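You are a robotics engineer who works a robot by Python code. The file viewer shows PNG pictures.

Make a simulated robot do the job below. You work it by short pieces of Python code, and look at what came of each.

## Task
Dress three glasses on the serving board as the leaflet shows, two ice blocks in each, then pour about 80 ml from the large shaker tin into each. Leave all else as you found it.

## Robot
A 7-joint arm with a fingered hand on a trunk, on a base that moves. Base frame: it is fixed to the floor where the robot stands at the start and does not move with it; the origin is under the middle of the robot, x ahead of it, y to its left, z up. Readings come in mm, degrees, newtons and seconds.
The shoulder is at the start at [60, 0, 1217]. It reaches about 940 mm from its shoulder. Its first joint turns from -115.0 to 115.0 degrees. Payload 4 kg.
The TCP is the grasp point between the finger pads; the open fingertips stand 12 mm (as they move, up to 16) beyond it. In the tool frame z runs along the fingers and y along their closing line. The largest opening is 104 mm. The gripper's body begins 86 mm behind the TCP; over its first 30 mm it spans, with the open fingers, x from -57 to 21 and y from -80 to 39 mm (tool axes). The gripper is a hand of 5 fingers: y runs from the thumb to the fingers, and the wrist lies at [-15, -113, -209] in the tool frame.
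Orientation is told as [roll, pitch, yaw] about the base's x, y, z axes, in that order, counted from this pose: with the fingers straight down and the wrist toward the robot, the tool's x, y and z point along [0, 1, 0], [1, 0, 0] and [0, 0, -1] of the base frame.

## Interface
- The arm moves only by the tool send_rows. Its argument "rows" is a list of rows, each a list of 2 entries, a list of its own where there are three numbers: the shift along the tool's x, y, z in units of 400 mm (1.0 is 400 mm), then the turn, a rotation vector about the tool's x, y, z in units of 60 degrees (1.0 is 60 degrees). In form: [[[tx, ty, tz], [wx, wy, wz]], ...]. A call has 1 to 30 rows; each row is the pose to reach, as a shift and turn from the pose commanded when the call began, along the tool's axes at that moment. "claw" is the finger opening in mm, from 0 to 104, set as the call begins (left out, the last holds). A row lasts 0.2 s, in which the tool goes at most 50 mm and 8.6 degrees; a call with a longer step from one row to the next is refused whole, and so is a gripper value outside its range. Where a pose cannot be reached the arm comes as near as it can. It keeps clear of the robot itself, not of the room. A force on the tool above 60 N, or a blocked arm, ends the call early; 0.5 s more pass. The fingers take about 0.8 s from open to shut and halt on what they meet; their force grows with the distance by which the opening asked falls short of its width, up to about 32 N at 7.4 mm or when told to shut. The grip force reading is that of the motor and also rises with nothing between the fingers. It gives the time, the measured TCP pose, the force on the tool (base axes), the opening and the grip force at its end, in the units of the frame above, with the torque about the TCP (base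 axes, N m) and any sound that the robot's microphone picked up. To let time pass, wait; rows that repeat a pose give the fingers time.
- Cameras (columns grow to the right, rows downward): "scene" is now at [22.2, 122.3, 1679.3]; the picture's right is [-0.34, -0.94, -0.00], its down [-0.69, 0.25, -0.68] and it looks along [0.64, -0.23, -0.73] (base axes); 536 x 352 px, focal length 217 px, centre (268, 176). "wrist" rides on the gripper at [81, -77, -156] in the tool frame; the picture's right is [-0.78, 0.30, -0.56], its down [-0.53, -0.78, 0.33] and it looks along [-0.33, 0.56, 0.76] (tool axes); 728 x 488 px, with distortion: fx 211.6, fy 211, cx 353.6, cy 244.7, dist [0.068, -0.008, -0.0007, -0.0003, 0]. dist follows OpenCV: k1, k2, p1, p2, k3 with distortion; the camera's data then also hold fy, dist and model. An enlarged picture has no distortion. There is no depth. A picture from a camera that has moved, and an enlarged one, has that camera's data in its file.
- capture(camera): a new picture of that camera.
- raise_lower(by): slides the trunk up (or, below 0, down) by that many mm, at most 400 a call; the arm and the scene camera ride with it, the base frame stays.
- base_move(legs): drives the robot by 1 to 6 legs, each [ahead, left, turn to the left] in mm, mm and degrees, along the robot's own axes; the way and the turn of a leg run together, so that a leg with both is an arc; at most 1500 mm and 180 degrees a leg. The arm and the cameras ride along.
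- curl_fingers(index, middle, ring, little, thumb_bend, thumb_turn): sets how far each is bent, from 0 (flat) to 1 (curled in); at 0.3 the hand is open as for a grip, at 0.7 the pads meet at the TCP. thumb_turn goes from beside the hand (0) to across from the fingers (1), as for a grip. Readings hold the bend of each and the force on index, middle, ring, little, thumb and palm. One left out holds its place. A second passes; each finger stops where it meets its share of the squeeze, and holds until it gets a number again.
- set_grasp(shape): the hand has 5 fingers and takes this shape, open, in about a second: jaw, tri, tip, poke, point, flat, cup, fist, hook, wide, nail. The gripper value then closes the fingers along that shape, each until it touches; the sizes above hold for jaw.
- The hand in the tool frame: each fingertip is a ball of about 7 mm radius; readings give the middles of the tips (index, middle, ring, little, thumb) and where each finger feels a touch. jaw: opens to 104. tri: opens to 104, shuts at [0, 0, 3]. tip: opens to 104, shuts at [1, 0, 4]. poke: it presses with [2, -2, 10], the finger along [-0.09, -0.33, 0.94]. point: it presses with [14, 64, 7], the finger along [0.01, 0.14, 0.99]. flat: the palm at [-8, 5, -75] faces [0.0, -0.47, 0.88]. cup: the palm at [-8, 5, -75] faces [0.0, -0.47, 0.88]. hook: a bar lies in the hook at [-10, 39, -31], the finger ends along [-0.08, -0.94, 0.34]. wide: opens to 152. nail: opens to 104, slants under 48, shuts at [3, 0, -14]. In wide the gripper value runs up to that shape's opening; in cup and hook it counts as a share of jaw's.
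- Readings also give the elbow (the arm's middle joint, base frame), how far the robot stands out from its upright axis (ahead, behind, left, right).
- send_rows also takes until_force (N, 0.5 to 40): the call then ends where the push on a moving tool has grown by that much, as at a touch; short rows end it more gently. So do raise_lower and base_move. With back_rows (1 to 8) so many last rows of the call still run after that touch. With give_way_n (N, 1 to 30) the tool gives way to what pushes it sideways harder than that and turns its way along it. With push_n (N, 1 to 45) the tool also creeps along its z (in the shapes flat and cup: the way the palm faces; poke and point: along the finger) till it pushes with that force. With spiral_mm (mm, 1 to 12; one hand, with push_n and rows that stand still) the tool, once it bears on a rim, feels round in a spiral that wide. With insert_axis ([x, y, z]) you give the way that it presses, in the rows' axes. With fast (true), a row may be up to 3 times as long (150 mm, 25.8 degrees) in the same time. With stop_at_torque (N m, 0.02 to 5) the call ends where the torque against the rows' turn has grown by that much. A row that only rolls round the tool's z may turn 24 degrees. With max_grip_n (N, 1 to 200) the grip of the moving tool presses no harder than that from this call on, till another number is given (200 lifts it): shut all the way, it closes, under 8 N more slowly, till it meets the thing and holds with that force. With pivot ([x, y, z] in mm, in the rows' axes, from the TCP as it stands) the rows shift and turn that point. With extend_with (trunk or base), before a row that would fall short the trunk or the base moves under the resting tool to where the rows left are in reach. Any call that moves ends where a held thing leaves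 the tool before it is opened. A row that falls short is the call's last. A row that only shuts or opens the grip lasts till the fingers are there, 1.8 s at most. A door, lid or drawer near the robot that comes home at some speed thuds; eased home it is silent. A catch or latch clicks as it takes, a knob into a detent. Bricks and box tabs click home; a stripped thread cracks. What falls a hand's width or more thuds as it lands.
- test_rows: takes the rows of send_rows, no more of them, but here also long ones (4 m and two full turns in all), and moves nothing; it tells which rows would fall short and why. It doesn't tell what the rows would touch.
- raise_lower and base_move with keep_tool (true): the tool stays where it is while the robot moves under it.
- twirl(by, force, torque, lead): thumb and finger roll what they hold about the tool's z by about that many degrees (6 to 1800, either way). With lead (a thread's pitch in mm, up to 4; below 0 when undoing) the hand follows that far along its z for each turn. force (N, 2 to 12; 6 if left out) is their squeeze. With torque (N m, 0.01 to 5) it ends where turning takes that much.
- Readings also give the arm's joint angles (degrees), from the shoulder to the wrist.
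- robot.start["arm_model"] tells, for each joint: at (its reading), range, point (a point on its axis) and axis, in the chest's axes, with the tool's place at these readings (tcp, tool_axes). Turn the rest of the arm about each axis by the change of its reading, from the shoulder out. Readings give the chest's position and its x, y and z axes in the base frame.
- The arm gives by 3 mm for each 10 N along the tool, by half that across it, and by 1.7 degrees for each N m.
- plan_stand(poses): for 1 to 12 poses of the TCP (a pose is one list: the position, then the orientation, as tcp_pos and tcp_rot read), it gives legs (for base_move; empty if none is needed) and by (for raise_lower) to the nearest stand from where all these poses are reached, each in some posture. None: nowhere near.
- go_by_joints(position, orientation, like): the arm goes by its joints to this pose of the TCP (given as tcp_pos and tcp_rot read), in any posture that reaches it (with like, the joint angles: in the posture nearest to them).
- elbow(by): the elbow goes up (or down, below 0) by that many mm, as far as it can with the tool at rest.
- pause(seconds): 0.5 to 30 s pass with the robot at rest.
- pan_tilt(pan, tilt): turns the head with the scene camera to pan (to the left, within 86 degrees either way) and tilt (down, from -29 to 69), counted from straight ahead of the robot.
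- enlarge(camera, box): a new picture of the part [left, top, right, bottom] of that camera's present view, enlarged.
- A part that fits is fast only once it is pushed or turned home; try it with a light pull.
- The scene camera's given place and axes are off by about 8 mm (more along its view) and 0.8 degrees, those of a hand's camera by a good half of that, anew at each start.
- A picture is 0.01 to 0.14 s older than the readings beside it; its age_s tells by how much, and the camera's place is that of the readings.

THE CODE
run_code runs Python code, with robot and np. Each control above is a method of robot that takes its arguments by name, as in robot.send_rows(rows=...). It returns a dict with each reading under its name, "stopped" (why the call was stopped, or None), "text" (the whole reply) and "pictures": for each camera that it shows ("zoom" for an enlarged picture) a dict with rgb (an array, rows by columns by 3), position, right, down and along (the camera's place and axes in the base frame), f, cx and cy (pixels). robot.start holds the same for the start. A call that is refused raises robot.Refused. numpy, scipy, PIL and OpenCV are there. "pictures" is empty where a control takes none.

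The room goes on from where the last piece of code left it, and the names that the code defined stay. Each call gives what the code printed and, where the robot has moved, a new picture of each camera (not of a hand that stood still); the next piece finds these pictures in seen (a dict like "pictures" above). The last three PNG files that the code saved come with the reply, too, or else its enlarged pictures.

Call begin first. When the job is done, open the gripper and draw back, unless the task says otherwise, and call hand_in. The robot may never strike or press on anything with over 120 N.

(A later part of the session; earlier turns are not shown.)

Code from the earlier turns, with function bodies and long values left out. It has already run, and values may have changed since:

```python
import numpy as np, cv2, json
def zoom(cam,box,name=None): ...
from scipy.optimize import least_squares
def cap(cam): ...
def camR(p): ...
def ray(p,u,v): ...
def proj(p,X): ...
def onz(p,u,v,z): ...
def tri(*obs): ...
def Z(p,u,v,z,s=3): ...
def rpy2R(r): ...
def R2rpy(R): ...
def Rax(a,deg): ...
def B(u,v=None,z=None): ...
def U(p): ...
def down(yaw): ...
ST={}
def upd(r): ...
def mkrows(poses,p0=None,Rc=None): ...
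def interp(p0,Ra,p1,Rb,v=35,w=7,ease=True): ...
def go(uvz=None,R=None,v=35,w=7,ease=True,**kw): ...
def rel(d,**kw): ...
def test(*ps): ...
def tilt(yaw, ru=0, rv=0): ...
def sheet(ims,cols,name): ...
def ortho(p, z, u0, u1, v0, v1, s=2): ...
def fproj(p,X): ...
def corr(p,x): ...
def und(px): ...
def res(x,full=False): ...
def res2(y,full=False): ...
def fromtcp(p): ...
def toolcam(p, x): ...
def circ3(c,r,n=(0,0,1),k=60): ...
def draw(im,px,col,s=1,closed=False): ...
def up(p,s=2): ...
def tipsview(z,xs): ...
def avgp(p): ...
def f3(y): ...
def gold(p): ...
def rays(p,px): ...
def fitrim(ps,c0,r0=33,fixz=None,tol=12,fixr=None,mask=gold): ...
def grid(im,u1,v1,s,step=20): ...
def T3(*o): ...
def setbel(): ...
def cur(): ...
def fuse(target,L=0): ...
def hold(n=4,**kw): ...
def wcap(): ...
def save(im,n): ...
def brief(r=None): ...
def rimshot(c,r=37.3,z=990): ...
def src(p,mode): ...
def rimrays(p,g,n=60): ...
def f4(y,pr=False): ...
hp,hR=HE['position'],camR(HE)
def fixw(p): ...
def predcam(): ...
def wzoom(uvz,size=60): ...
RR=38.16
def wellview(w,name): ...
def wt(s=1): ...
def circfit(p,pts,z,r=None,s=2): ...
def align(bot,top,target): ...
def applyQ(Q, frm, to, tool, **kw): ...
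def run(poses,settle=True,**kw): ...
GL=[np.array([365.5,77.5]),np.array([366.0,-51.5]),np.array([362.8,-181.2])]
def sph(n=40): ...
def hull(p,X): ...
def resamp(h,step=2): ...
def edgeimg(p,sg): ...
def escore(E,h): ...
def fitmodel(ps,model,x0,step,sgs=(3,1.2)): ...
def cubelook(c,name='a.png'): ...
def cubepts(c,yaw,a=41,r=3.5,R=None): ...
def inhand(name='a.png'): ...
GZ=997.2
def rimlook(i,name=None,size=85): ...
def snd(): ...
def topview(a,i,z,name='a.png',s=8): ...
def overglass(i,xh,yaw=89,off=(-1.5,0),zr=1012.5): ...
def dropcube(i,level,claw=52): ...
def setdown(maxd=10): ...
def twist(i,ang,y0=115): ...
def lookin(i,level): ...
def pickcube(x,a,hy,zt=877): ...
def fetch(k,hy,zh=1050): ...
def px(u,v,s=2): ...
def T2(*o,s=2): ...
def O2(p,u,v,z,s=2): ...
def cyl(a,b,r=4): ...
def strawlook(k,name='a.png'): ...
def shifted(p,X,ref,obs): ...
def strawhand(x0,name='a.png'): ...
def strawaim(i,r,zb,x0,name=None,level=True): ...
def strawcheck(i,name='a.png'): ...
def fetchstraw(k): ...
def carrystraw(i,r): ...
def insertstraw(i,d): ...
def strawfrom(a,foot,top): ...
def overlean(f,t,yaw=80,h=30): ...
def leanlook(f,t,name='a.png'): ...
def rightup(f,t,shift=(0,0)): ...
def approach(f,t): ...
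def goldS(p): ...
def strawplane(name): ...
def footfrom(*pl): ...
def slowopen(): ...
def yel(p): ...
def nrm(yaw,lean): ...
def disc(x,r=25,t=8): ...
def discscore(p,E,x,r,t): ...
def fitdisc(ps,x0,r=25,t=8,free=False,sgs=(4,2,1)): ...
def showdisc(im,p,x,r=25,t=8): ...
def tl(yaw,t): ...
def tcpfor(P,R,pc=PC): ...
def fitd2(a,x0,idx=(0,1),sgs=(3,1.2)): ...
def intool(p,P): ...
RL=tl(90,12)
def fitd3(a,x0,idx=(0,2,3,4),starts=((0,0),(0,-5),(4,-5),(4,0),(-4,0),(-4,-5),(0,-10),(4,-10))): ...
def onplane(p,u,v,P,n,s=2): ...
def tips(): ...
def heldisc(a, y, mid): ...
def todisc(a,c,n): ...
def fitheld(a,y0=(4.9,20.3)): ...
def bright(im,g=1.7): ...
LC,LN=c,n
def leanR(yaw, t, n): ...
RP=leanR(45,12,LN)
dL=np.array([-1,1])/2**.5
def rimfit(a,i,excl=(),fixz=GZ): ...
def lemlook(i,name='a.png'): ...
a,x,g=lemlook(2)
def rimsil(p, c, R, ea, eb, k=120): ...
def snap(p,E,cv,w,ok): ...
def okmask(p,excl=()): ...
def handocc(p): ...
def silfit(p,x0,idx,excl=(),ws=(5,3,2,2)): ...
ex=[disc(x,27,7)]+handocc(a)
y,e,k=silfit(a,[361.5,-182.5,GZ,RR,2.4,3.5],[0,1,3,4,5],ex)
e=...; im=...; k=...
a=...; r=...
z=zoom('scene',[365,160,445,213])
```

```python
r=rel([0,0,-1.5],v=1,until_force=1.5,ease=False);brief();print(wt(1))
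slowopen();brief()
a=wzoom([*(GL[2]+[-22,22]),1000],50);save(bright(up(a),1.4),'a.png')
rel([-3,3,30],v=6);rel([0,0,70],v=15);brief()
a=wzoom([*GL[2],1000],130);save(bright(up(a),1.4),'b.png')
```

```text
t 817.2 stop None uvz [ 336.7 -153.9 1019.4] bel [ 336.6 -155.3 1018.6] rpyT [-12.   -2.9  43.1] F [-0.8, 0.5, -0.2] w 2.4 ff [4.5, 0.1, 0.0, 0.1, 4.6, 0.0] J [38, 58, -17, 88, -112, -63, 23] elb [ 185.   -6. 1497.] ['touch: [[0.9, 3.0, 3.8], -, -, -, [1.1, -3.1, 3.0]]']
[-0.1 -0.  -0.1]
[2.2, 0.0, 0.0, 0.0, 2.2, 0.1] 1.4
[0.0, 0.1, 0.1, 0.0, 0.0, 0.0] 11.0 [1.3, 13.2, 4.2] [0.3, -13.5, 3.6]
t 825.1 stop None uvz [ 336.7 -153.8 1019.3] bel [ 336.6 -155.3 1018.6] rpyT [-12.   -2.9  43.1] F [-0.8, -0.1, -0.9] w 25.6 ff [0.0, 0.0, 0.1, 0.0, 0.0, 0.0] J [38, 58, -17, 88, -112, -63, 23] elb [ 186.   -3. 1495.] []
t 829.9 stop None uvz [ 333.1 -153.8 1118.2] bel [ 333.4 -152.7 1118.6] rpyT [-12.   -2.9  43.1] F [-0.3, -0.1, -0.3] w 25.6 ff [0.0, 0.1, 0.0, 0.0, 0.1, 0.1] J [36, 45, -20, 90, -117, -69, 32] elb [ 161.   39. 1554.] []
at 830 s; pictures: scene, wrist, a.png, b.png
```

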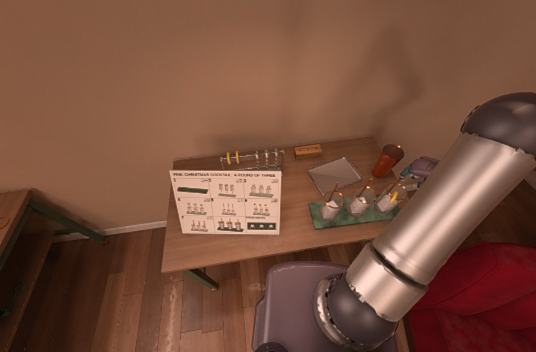

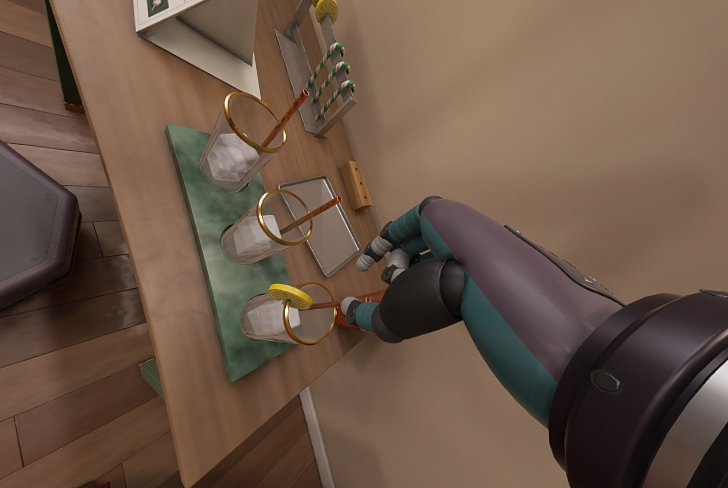

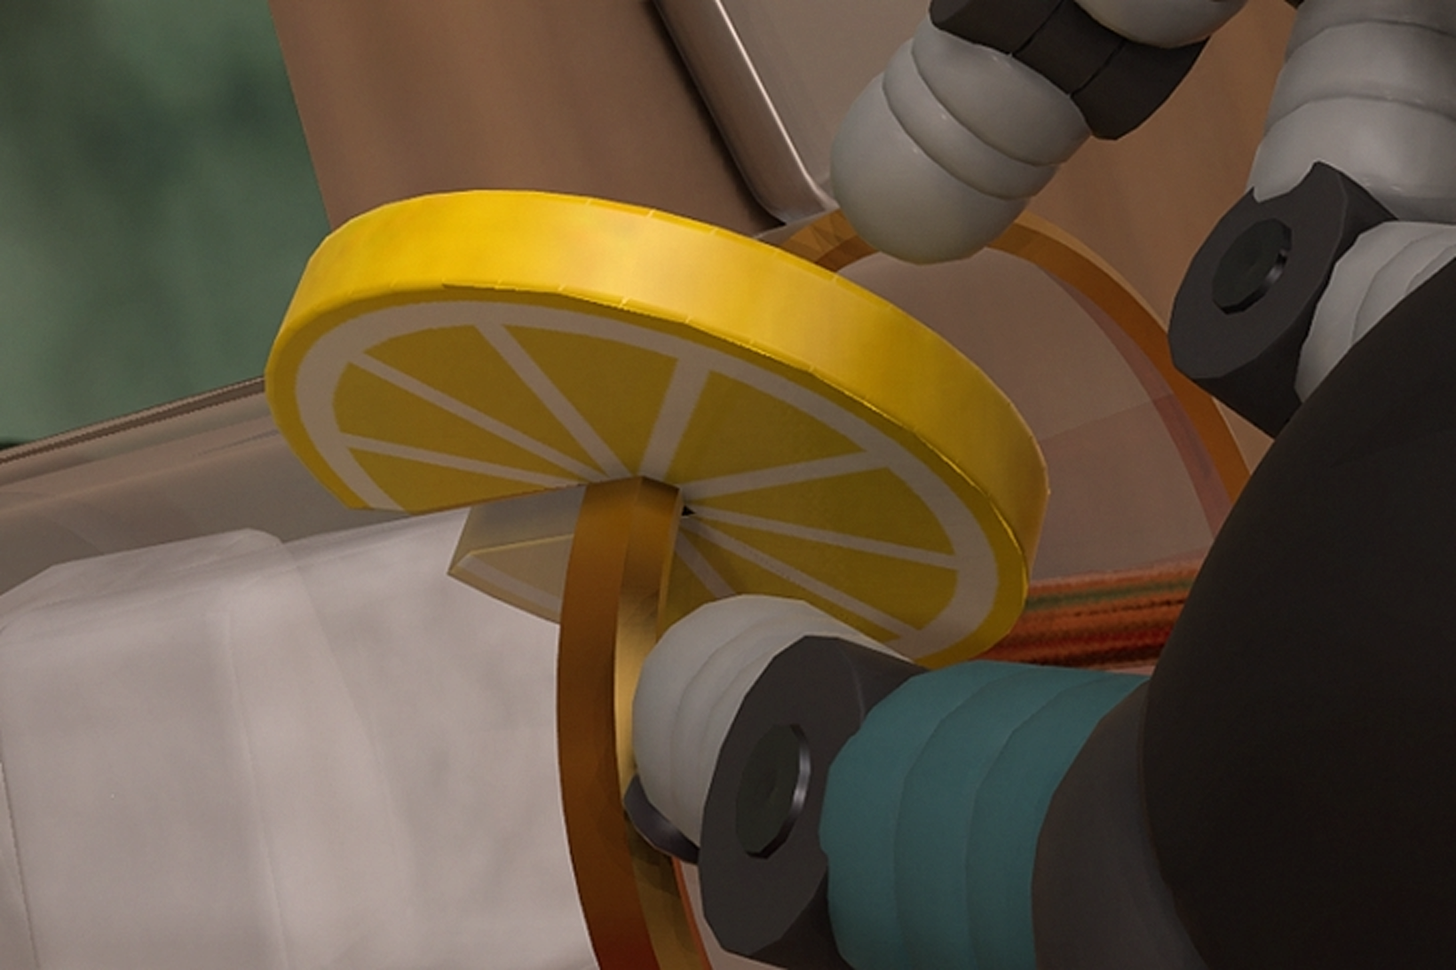

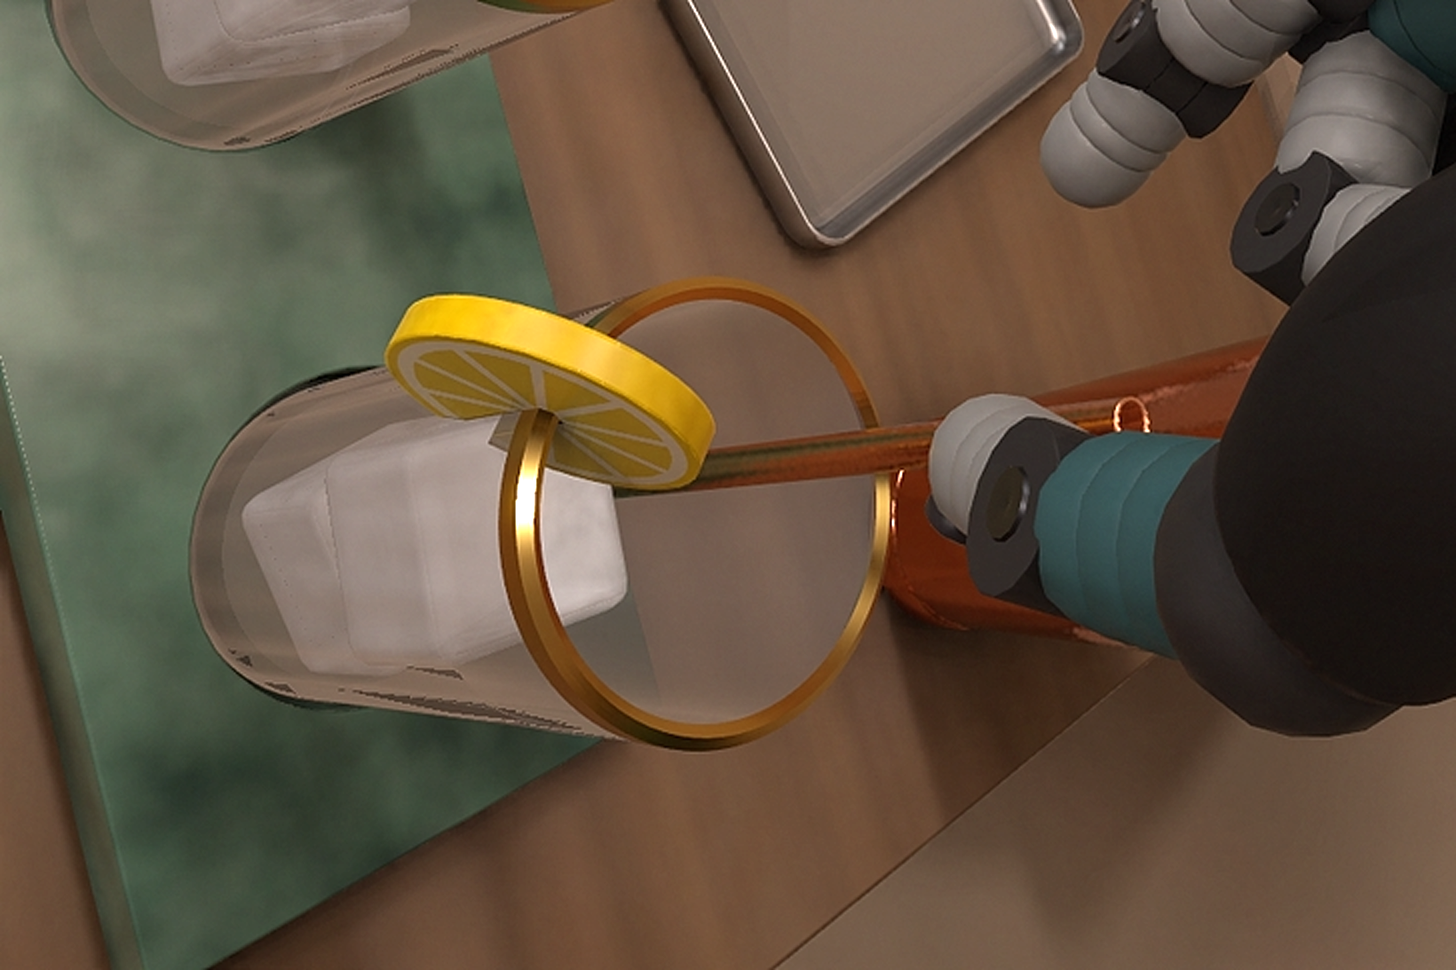

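```python
def tolemon(v):
    p=U(cur()[0]);go([p[0],p[1],1185],v=25);go([560,150,1195],tl(65,12),v=35,w=5);go([647,v,1170],RL,v=35,w=5)
    hold(3,claw=20,max_grip_n=5);go([647,v,1045],RL,v=20);brief()
    a=wzoom([647,v,995],60);x,sc=fitd2(a,[647,v,988,90,0]);print(x,sc)
    go(tcpfor([646,v,1005],RL),RL,v=10,until_force=3);brief()
    a=wzoom([647,v,997],60);x,sc=fitd2(a,[647,v,988,90,0]);im=bright(up(a),1.4);showdisc(im,a,x,27,7);save(im,'a.png')
    q=intool(a,x[:3]+[0,0,17]);print(x,sc,'pinch pt',q);return q
q=tolemon(445.3)
```

```text
t 844.7 stop None uvz [ 646.   446.4 1045. ] bel [ 646.7  445.6 1045. ] rpyT [-12.2   0.1  90.1] F [-0.1, 1.1, 0.8] w 19.6 ff [0.0, 0.1, 0.0, 0.0, 0.0, 0.1] J [-25, 68, -4, 54, -129, -52, 65] elb [ 317.  290. 1437.] []
[646.7 445.2 988.   90.    0. ] 0.8470289706503025
t 847.4 stop None uvz [ 645.5  445.  1007.6] bel [ 645.7  445.7 1008.3] rpyT [-12.2   0.1  90.1] F [-0.3, 0.5, -0.7] w 19.6 ff [0.0, 0.1, 0.0, 0.0, 0.0, 0.1] J [-24, 72, -2, 53, -129, -49, 63] elb [ 329.  288. 1418.] []
[647.  444.6 988.   90.    0. ] 0.6812650687051902 pinch pt [-0.6 -0.6  3.1]
at 847 s; pictures: scene, wrist, a.png
```

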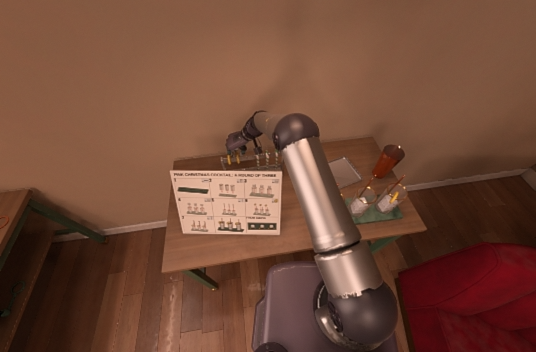

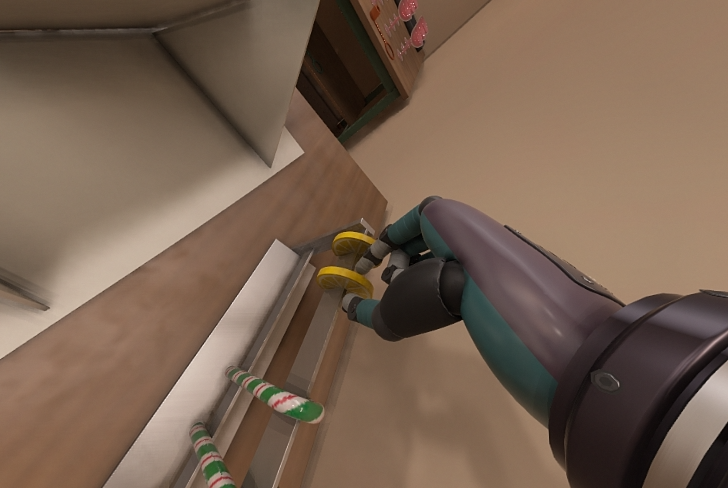

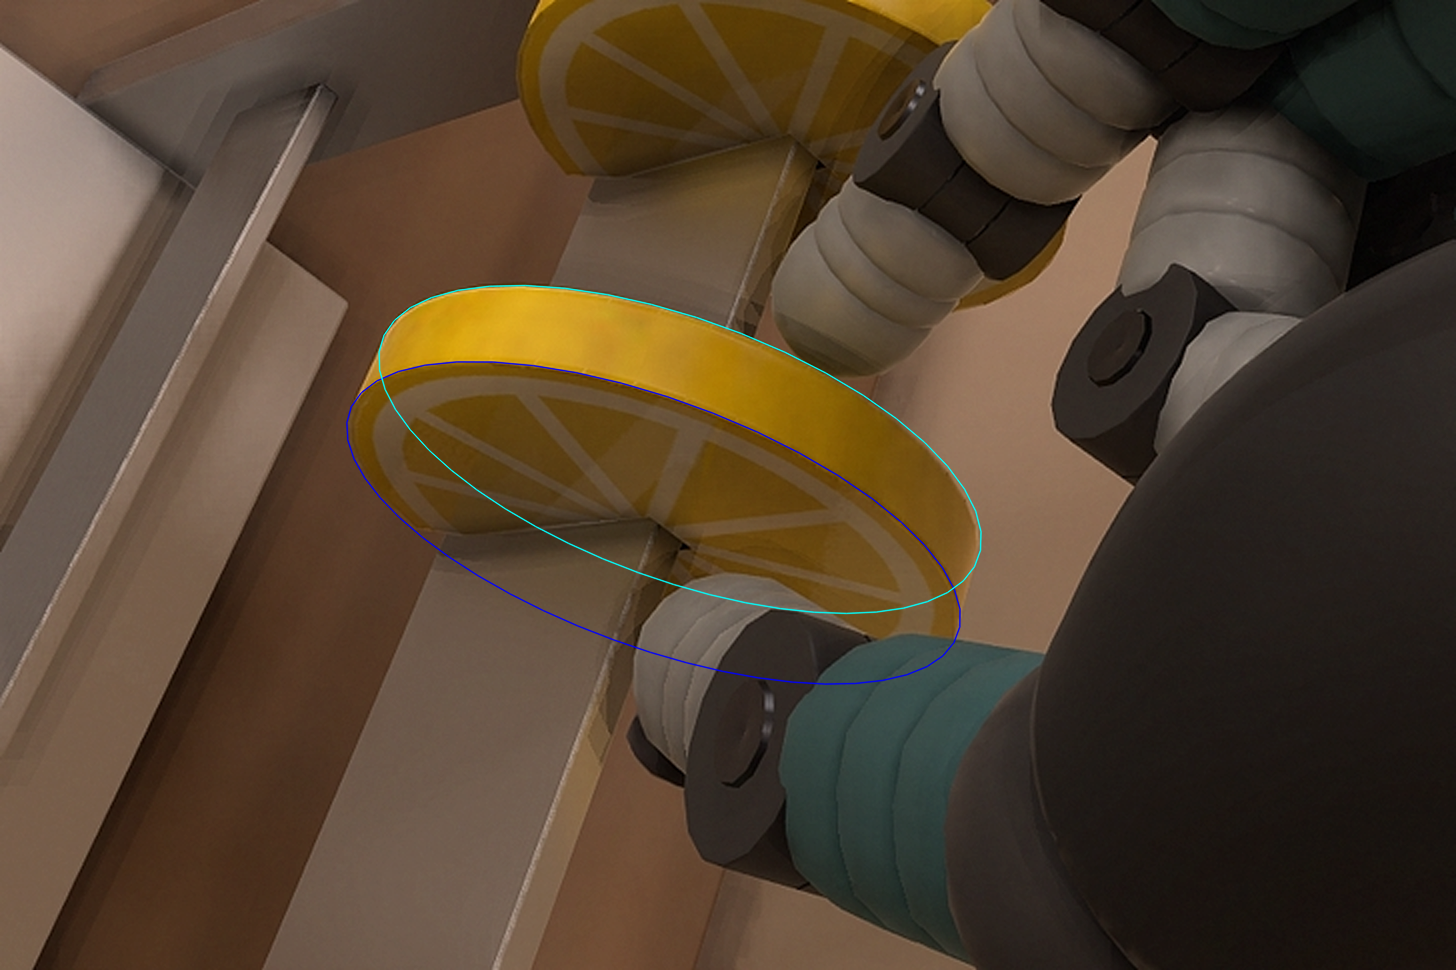

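```python
def takelemon(i,q):
    global LC,LN,RP
    hold(8,claw=0,max_grip_n=5);brief()
    rel([0,0,45],v=5);brief()
    if ST['finger forces'][0]<3: print('no hold');return
    a=wzoom(U(cur()[0])-[0,0,12],60);LC,LN,sc=fitheld(a,(q[0]+3.3,q[2]+17));x=todisc(a,LC,LN);print(LC,LN*100,sc,x)
    im=bright(up(a),1.4);showdisc(im,a,x,27,7);save(im,'b.png')
    if sc<.7: return
    rel([0,0,140],v=25);go([560,150,1195],tl(65,12),v=30,w=5)
    RP=leanR(45,12,LN);P=np.r_[GL[i]+RR*dL,1160]
    go(tcpfor(P,RP,LC),RP,v=30,w=5);brief()
    P[2]=1085;go(tcpfor(P,RP,LC),RP,v=15)
    P[2]=1034;go(tcpfor(P,RP,LC),RP,v=10);brief()
    return lemlook2(i)
def lemlook2(i):
    a,x,g=lemlook(i,None)
    y,e,k=silfit(a,[g[0]-.8,g[1]+.4,GZ,38.2,2.3,4.15],[0,1],[disc(x,27,7)]+handocc(a));d=x[:2]-y[:2]
    print('sil',y[:2],round(e,2),k,'r',np.hypot(*d).round(2),'tool',U(a['tool'][0]),'bel',U(cur()[0]))
    im=bright(up(a),1.4);showdisc(im,a,x,27,7)
    for cv in rimsil(a,y[:3],*y[3:]): draw(im,cv,(0,0,255),2,True)
    save(im,'a.png');return a,x,y
out=takelemon(1,q)
```

```text
t 850.0 stop None uvz [ 645.5  445.  1007.7] bel [ 645.7  445.7 1008.3] rpyT [-12.2   0.1  90.1] F [-0.4, 0.3, 0.9] w 0.3 ff [5.6, 0.1, 0.0, 0.0, 5.4, 0.0] J [-24, 72, -2, 53, -129, -49, 63] elb [ 329.  287. 1416.] ['touch: [[1.2, 2.2, 5.0], -, -, -, [0.4, -5.4, 2.9]]']
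t 853.6 stop None uvz [ 648.3  445.9 1053.8] bel [ 646.3  445.7 1053.4] rpyT [-12.2   0.1  90.1] F [-0.2, 0.4, 0.1] w 0.3 ff [5.6, 0.0, 0.1, 0.0, 5.4, 0.1] J [-25, 67, -4, 54, -129, -52, 66] elb [ 318.  293. 1444.] ['touch: [[1.2, 2.2, 3.9], -, -, -, [0.4, -4.6, 3.6]]']
[ 2.4 -3.  20.6] [ 6.4 99.5  7. ] 0.7569223072345218 [ 649.4  442.8 1032.6   92.9   -4.8]
t 864.8 stop None uvz [ 338.7  -24.1 1178.8] bel [ 338.7  -23.1 1180.2] rpyT [-11.8  -4.3  42.2] F [-0.7, 0.6, -0.8] w 0.1 ff [4.8, 0.0, 0.0, 0.0, 4.9, 0.0] J [24, 25, -21, 112, -117, -61, 37] elb [ 116.  136. 1624.] ['touch: [[1.5, 1.7, 3.3], -, -, -, [1.4, -5.4, 2.8]]']
t 869.9 stop None uvz [ 338.7  -22.8 1056.2] bel [ 338.7  -22.8 1055.1] rpyT [-11.8  -4.8  42.1] F [0.5, 0.6, -0.4] w 0.1 ff [5.7, 0.0, 0.1, 0.0, 5.8, 0.1] J [28, 43, -16, 112, -102, -55, 16] elb [ 179.   68. 1561.] ['touch: [[1.1, 2.3, 5.2], -, -, -, [-0.1, -5.6, 4.2]]']
held [ 2.3 -2.6 21.5] [ 4.4 99.5  8.5] 0.76 disc [ 339.6  -25.2 1034.2   43.6   -0.5] rim [366.5 -53.6] r 39.1 az 133.4
sil [365.5 -53.2] 0.23 91 r 38.14 tool [ 338.7  -23.  1055.8] bel [ 338.7  -22.8 1055.1]
at 870 s; pictures: scene, wrist, b.png, a.png
```

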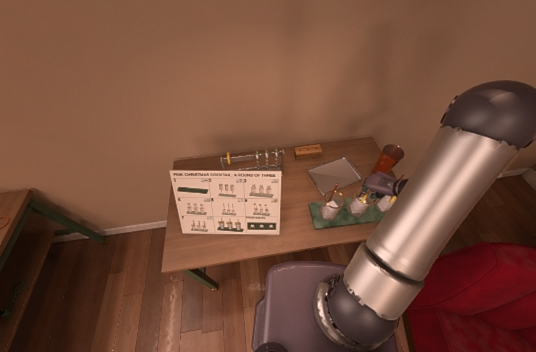

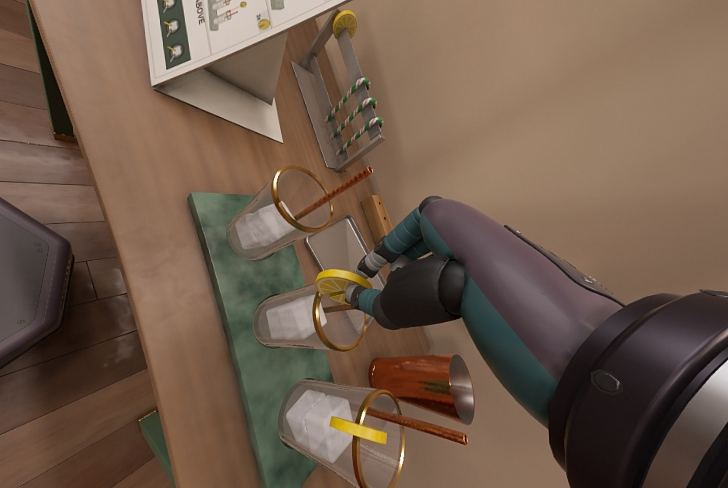

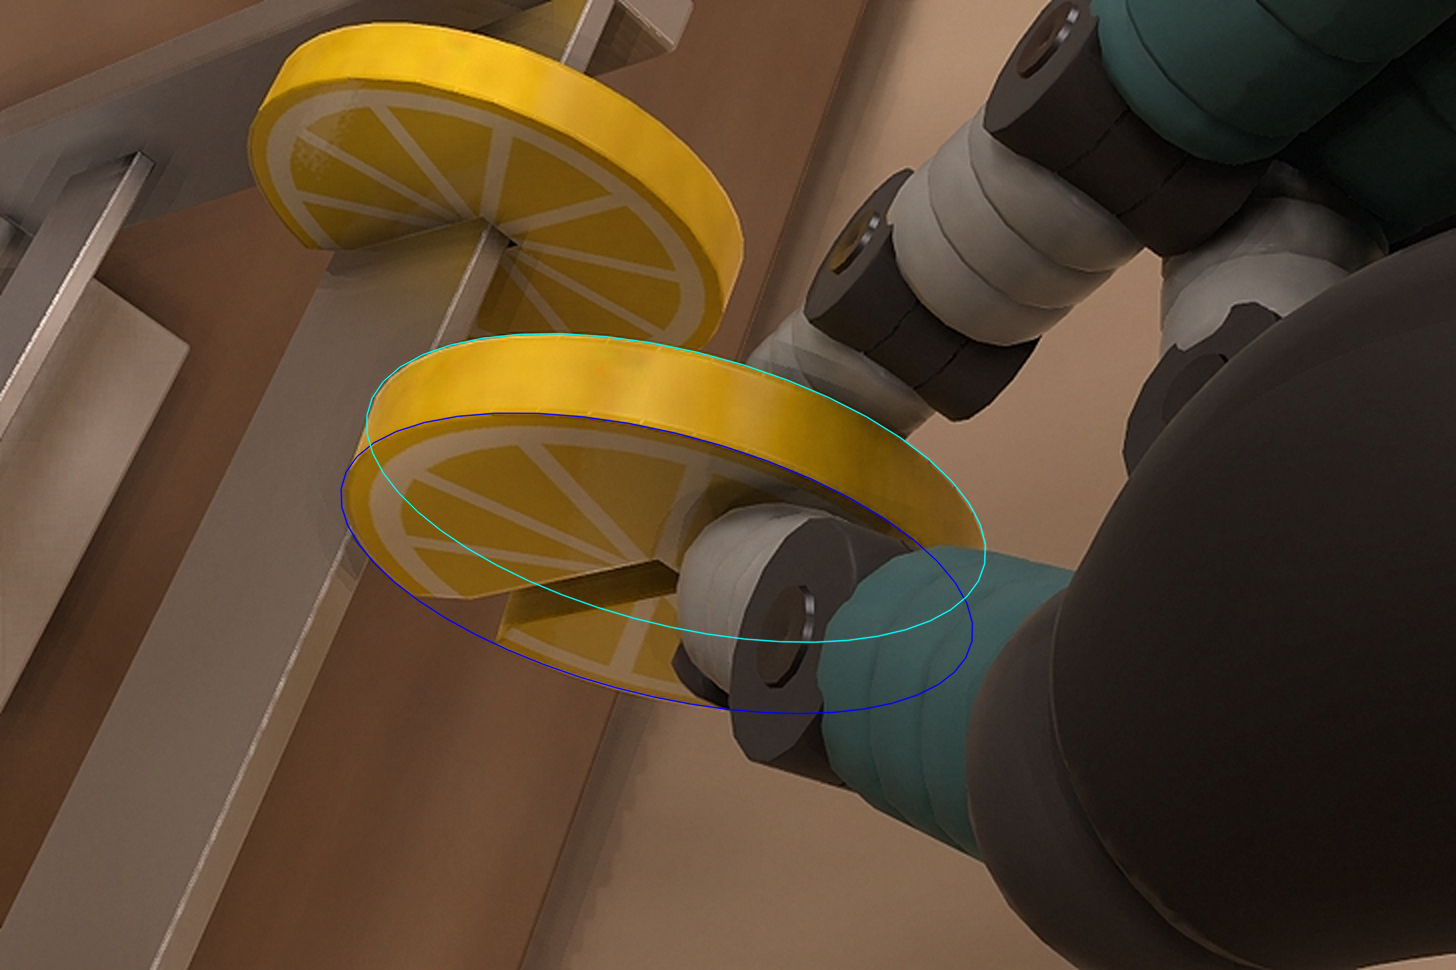

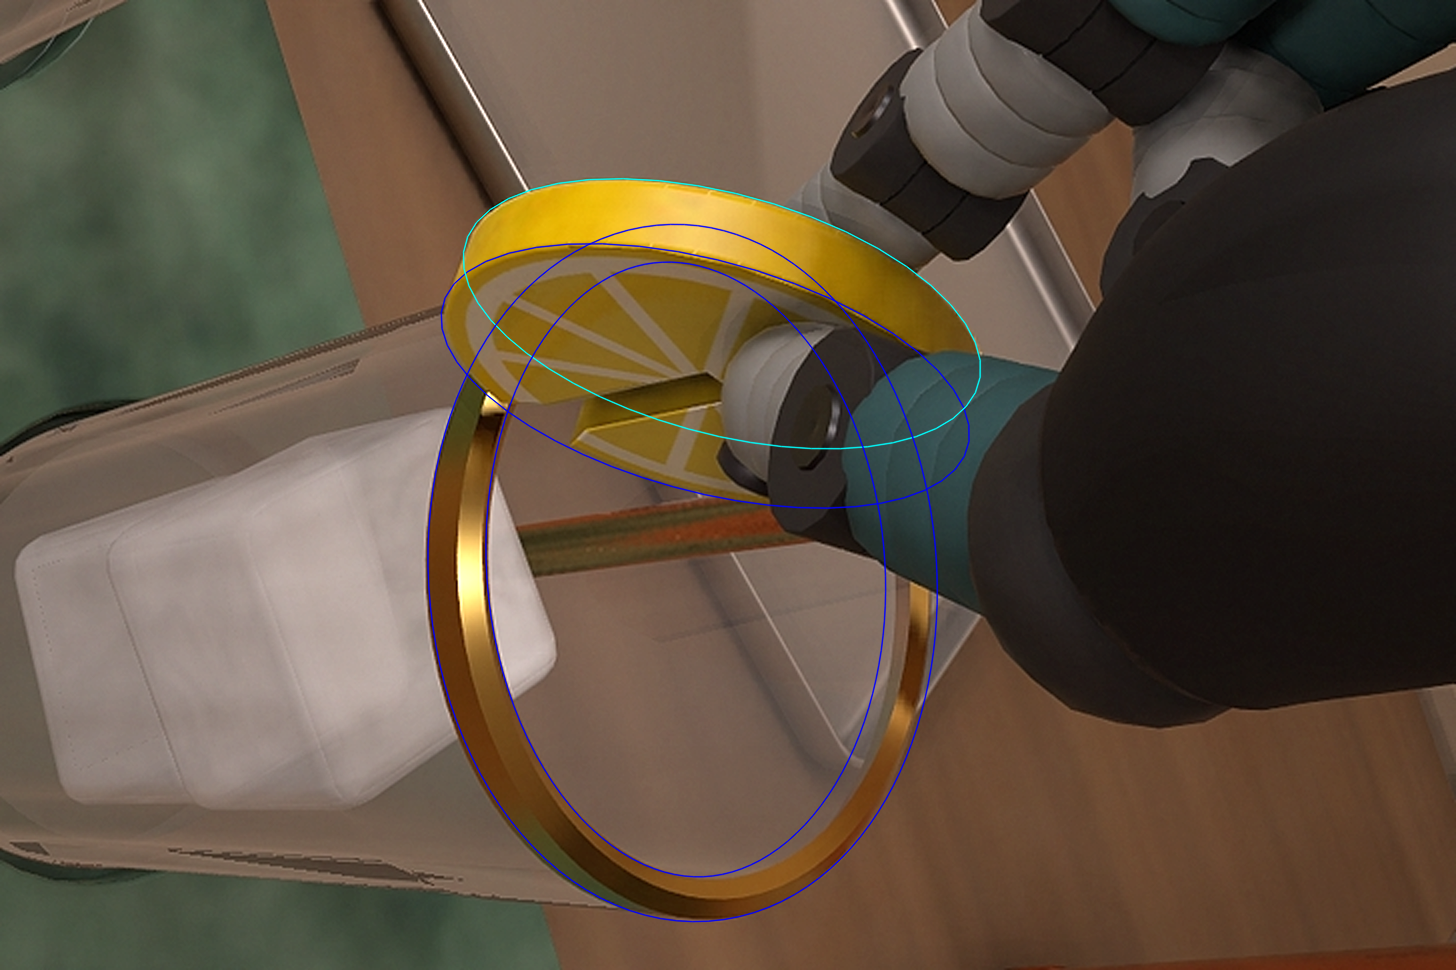

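```python
def lowerlemon(i,x,y):
    d=x[:2]-y[:2];r0=np.hypot(*d);m=-(r0-37.8)*d/r0;z=x[2]+(cur()[0][2]-out[0]['tool'][0][2])*.5
    rel([*m,-(z-1031)],v=3);ims=[]
    for dz in (-8,-11,-13.5):
        r=rel([0,0,dz],v=2,until_force=2,ease=False);brief()
        a=wzoom([*(GL[i]+[-22,22]),1002],50);ims.append(bright(a['rgb'],1.4)[:480,:720])
        if r['stopped']: break
    print(wt(1));sheet(ims,2,'a.png')
lowerlemon(1,out[1],out[2])
```

```text
t 872.1 stop None uvz [ 339.6  -23.  1044.2] bel [ 339.   -22.8 1044.3] rpyT [-11.7  -4.8  42.1] F [0.6, -0.1, 0.0] w 0.1 ff [5.7, 0.0, 0.0, 0.0, 5.7, 0.1] J [28, 45, -15, 112, -101, -55, 14] elb [ 184.   62. 1555.] ['touch: [[0.5, 3.0, 5.1], -, -, -, [0.4, -5.1, 3.9]]']
t 873.7 stop None uvz [ 339.6  -22.  1032.8] bel [ 339.1  -22.7 1033.2] rpyT [-11.7  -4.8  42.1] F [-0.6, -0.5, -0.1] w 0.1 ff [5.2, 0.1, 0.1, 0.0, 5.1, 0.0] J [29, 46, -15, 112, -99, -54, 13] elb [ 189.   56. 1550.] ['touch: [[1.7, 2.6, 4.0], -, -, -, [0.0, -5.5, 4.2]]']
t 875.7 stop None uvz [ 337.6  -22.9 1019.7] bel [ 338.8  -22.7 1019.7] rpyT [-11.8  -4.8  42.1] F [0.9, 0.1, 1.1] w 0.1 ff [5.8, 0.0, 0.0, 0.0, 5.8, 0.0] J [29, 49, -14, 111, -98, -54, 11] elb [ 195.   47. 1534.] ['touch: [[1.1, 2.0, 5.2], -, -, -, [-0.7, -4.7, 3.7]]']
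[ 0.2 -0.2 -0.4]
at 877 s; pictures: scene, wrist, a.png
```

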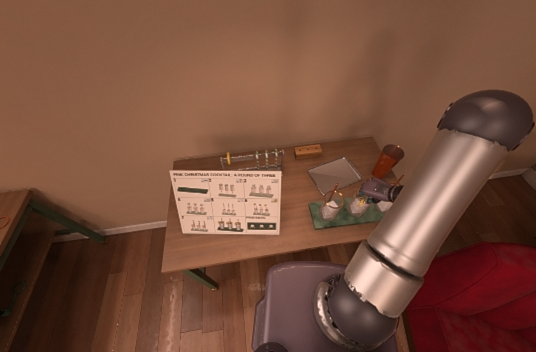

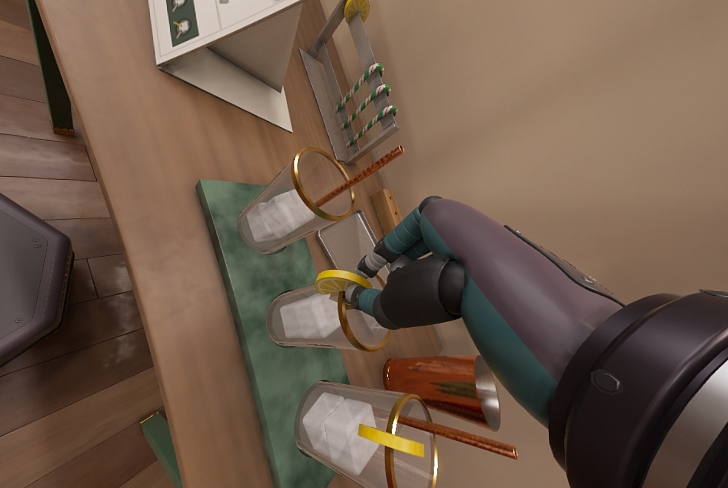

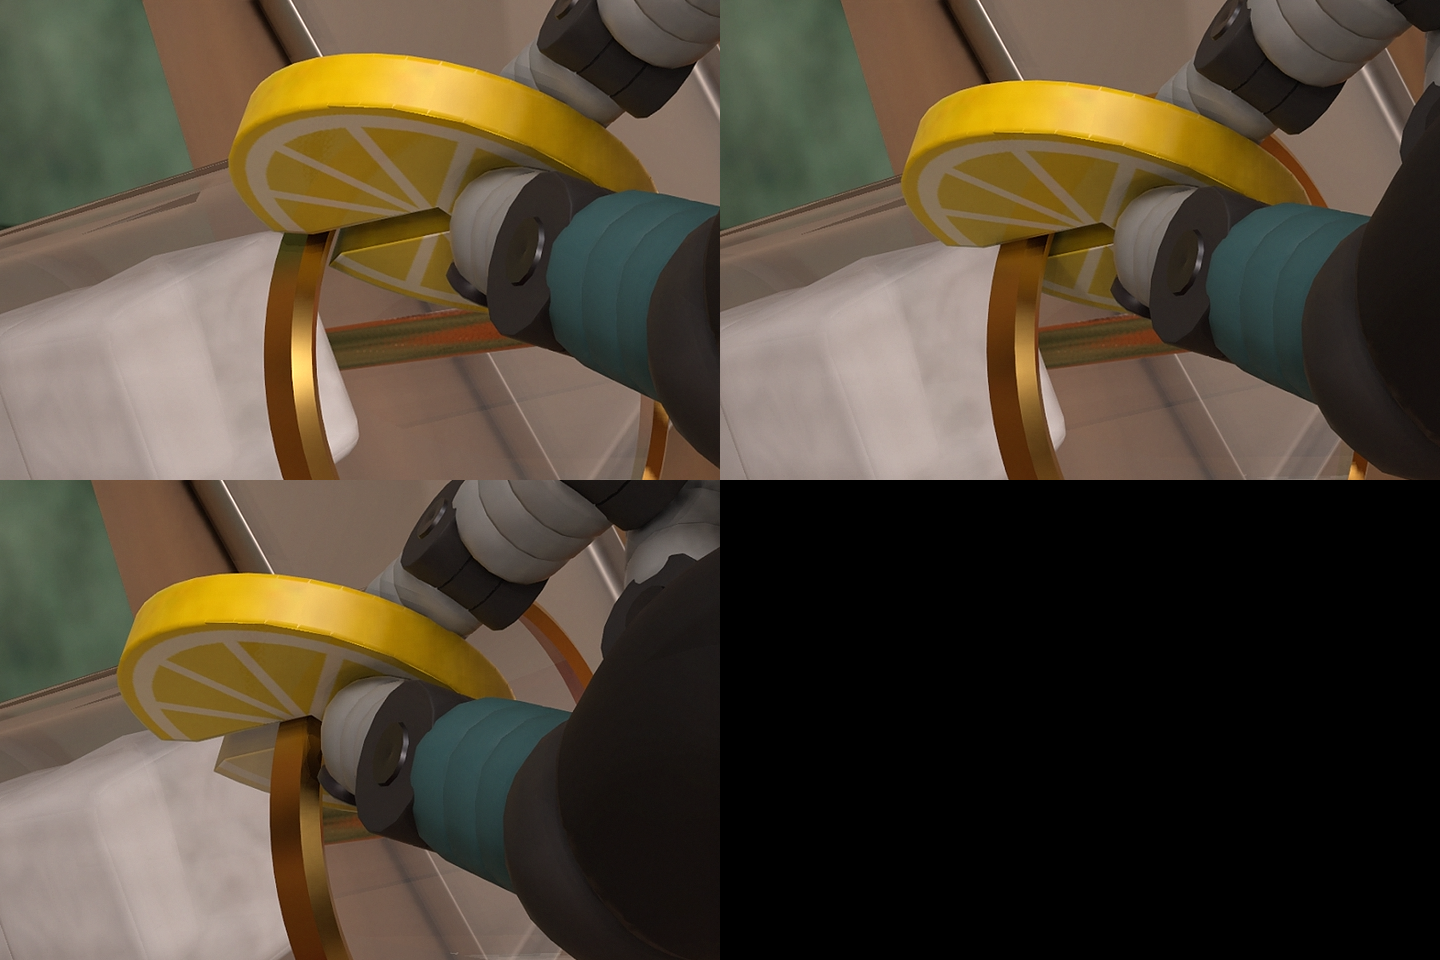

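```python
def letlemon(i,dz=-2):
    r=rel([0,0,dz],v=1,until_force=1.5,ease=False);brief();print(wt(.5))
    slowopen()
    rel([-3,3,30],v=6);rel([0,0,70],v=15);brief()
    a=wzoom([*GL[i],1000],130);save(bright(up(a),1.4),'b.png')
letlemon(1)
q=tolemon(485.3)
```

```text
STOPPED stopped in row 3: the force on the tool changed by as much as was asked; the commanded pos
t 878.3 stop stopped in row 3: the force on the tool changed by as much as was asked; the commanded pose now lies on the row's line, as far along as the tool got uvz [ 337.9  -23.3 1019.4] bel [ 337.9  -23.3 1019.4] rpyT [-11.7  -4.8  42.1] F [-0.1, 0.0, 0.3] w 0.1 ff [5.7, 0.0, 0.0, 0.0, 5.7, 0.0] J [29, 49, -14, 111, -98, -54, 10] elb [ 194.   46. 1537.] ['touch: [[1.1, 2.0, 4.4], -, -, -, [0.2, -5.0, 3.5]]']
[ 0.5  0.1 -0.3]
[2.6, 0.1, 0.0, 0.0, 2.6, 0.0] 0.1
[0.1, 0.0, 0.0, 0.0, 0.0, 0.0] 7.7 [1.3, 12.9, 5.1] [-0.1, -14.3, 2.7]
t 891.1 stop None uvz [ 336.6  -19.8 1117.9] bel [ 335.8  -20.2 1118.7] rpyT [-11.8  -4.8  42.1] F [0.2, -0.5, 0.3] w 27.0 ff [0.1, 0.0, 0.1, 0.0, 0.0, 0.0] J [25, 33, -19, 114, -109, -58, 25] elb [ 149.  107. 1599.] []
belief reset [-1.3  3.3 -3.2] [ 0.2 -0.  -0. ]
belief reset [-1.  -4.1  1.6] [ 0.2 -0.  -0. ]
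t 906.3 stop None uvz [ 646.   481.2 1046.6] bel [ 646.   481.2 1046.6] rpyT [-12.    0.2  90. ] F [0.2, -0.6, -0.2] w 19.6 ff [0.0, 0.1, 0.0, 0.0, 0.0, 0.0] J [-28, 69, -4, 52, -130, -50, 70] elb [ 319.  310. 1433.] []
[646.9 483.9 988.   90.    0. ] 0.8500327386504323
t 909.0 stop None uvz [ 645.9  489.1 1009.5] bel [ 645.8  487.5 1009. ] rpyT [-12.   -0.4  90.1] F [-0.3, 0.1, -0.6] w 19.6 ff [0.1, 0.0, 0.1, 0.0, 0.0, 0.0] J [-28, 73, -3, 50, -128, -48, 67] elb [ 326.  310. 1407.] []
[646.  484.9 988.   90.    0. ] 0.6893144980446559 pinch pt [ 1.1 -2.9  4.3]
at 909 s; pictures: scene, wrist, b.png, a.png
```

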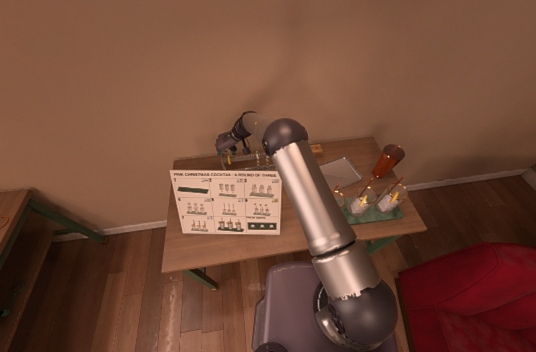

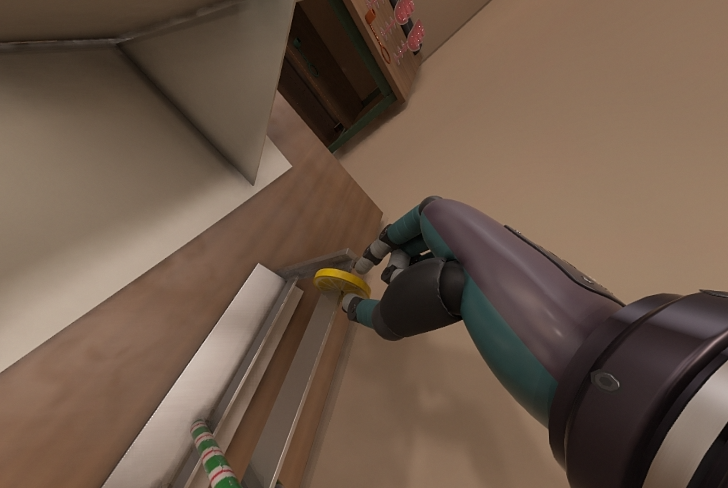

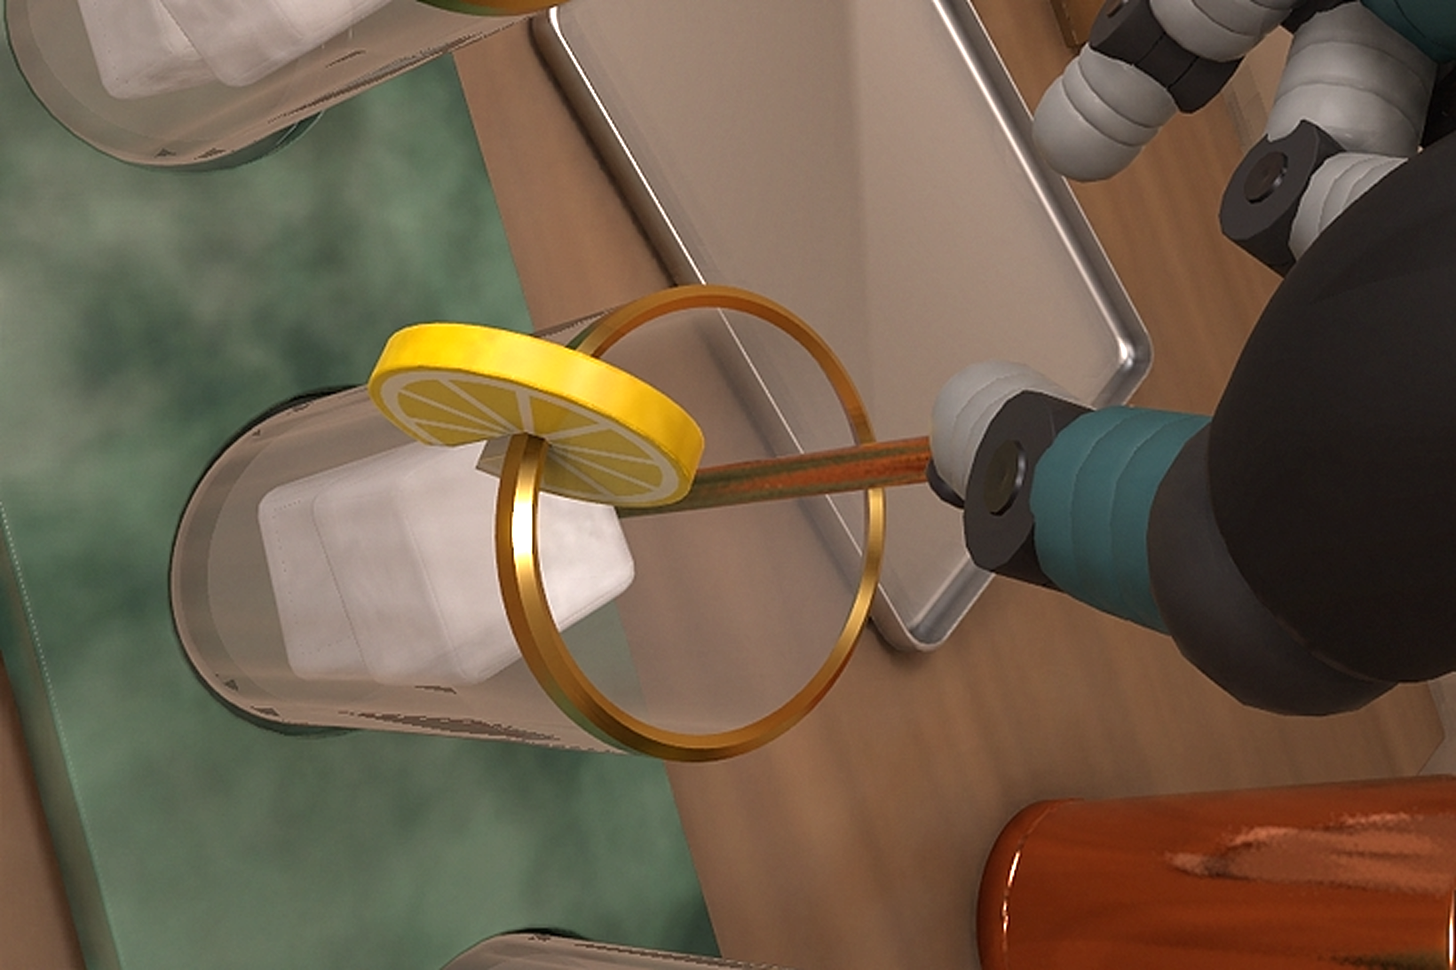

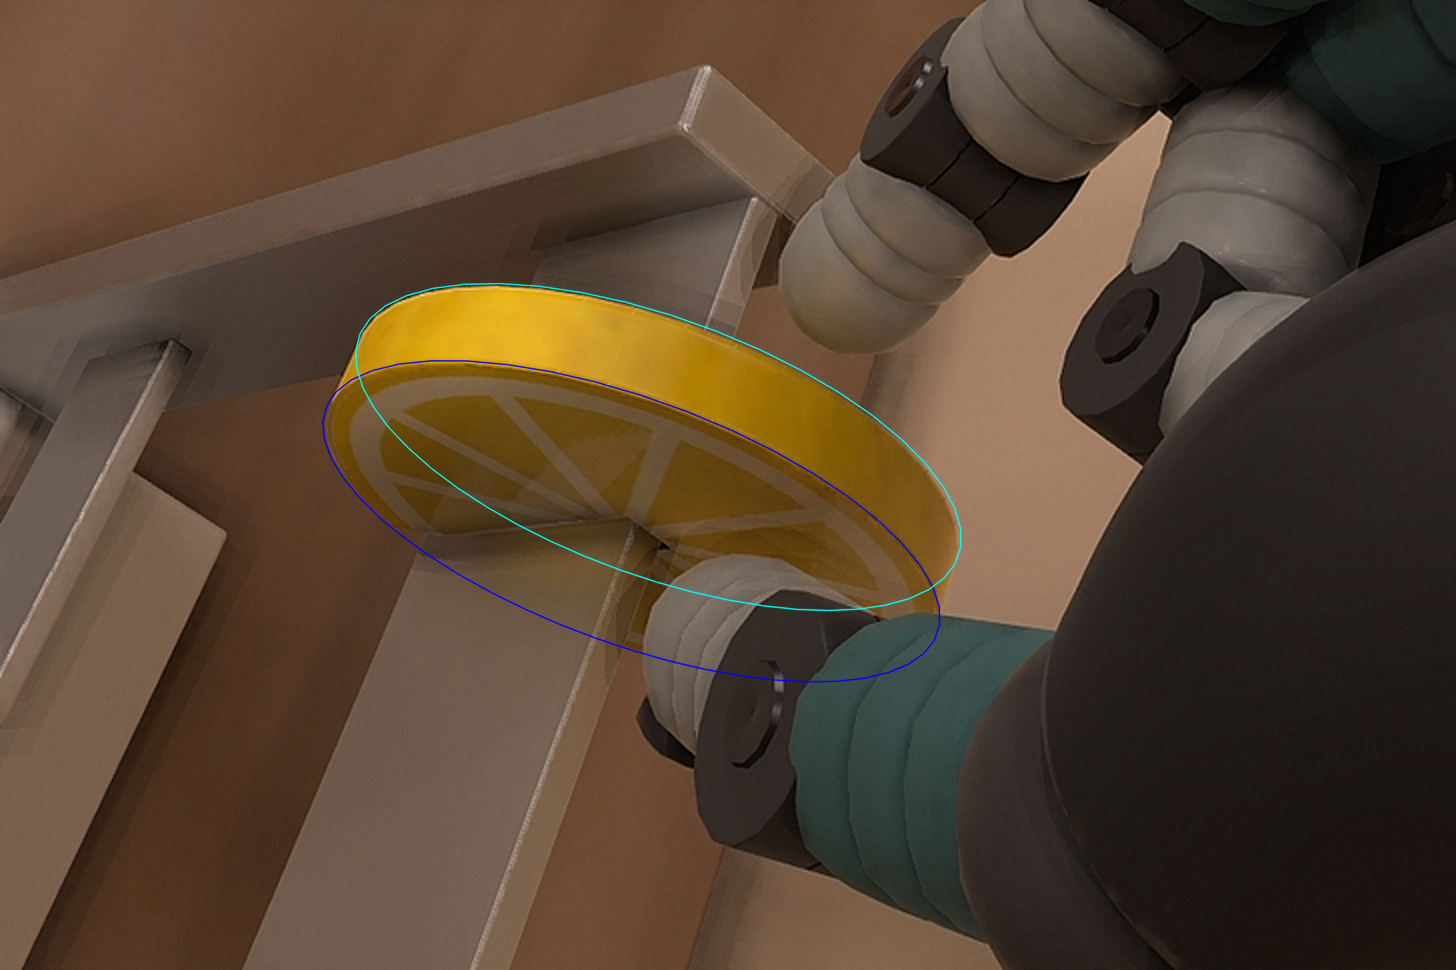

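```python
rel([-.5,-2,-.5],v=2)
a=wzoom([647,485,997],60);x,sc=fitd2(a,[646,485,988,90,0]);q=intool(a,x[:3]+[0,0,17]);print(x,sc,q)
GL[0]=np.array([364.8,80.8])
if abs(q[1]+.6)<1.5: out=takelemon(0,q)
```

```text
[646.9 485.1 988.   90.    0. ] 0.6934889576967316 [ 0.7 -1.   3.6]
t 912.3 stop None uvz [ 646.5  486.8 1008.7] bel [ 645.7  486.  1008.6] rpyT [-12.   -0.4  90.1] F [1.1, 0.4, -0.5] w 0.0 ff [5.4, 0.1, 0.0, 0.0, 5.6, 0.0] J [-28, 73, -3, 50, -128, -48, 67] elb [ 330.  312. 1406.] ['touch: [[2.0, 2.1, 3.9], -, -, -, [1.1, -4.5, 4.3]]']
t 916.0 stop None uvz [ 646.2  485.9 1052.8] bel [ 645.8  486.  1053.3] rpyT [-12.   -0.4  90.1] F [1.0, -0.3, 0.5] w 0.0 ff [5.4, 0.0, 0.0, 0.0, 5.4, 0.0] J [-28, 68, -3, 52, -130, -50, 70] elb [ 316.  307. 1436.] ['touch: [[2.0, 1.5, 5.2], -, -, -, [2.2, -4.9, 4.3]]']
[ 5.3 -2.7 20.8] [ 0.7 99.9  3.4] 0.7572023569845827 [ 645.5  483.4 1031.4   90.    -1.7]
t 927.1 stop None uvz [ 340.6  107.4 1182. ] bel [ 340.   108.2 1181.6] rpyT [-11.9  -1.9  45.3] F [0.0, -0.4, 0.6] w 0.2 ff [5.3, 0.0, 0.0, 0.0, 5.4, 0.0] J [7, 12, -19, 128, -115, -47, 42] elb [  71.  203. 1650.] ['touch: [[2.0, 1.7, 3.6], -, -, -, [1.3, -5.0, 3.4]]']
t 932.1 stop None uvz [ 340.5  109.9 1056. ] bel [ 339.9  108.9 1055.6] rpyT [-12.1  -2.   45. ] F [0.9, -1.2, 0.1] w 0.9 ff [5.5, 0.1, 0.0, 0.0, 5.4, 0.0] J [13, 35, -13, 129, -85, -44, 7] elb [ 183.  140. 1594.] ['touch: [[2.8, 2.7, 5.1], -, -, -, [0.7, -5.0, 2.6]]']
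held [ 5.1 -5.3 20. ] [-0.2 98.8 15.3] 0.7 disc [ 336.9  106.6 1035.2   43.    -6.6] rim [365.9  79.4] r 39.71 az 136.8
sil [365.5  79.8] 0.16 88 r 39.17 tool [ 340.7  109.3 1055.9] bel [ 339.9  108.9 1055.6]
at 932 s; pictures: scene, wrist, b.png, a.png
```

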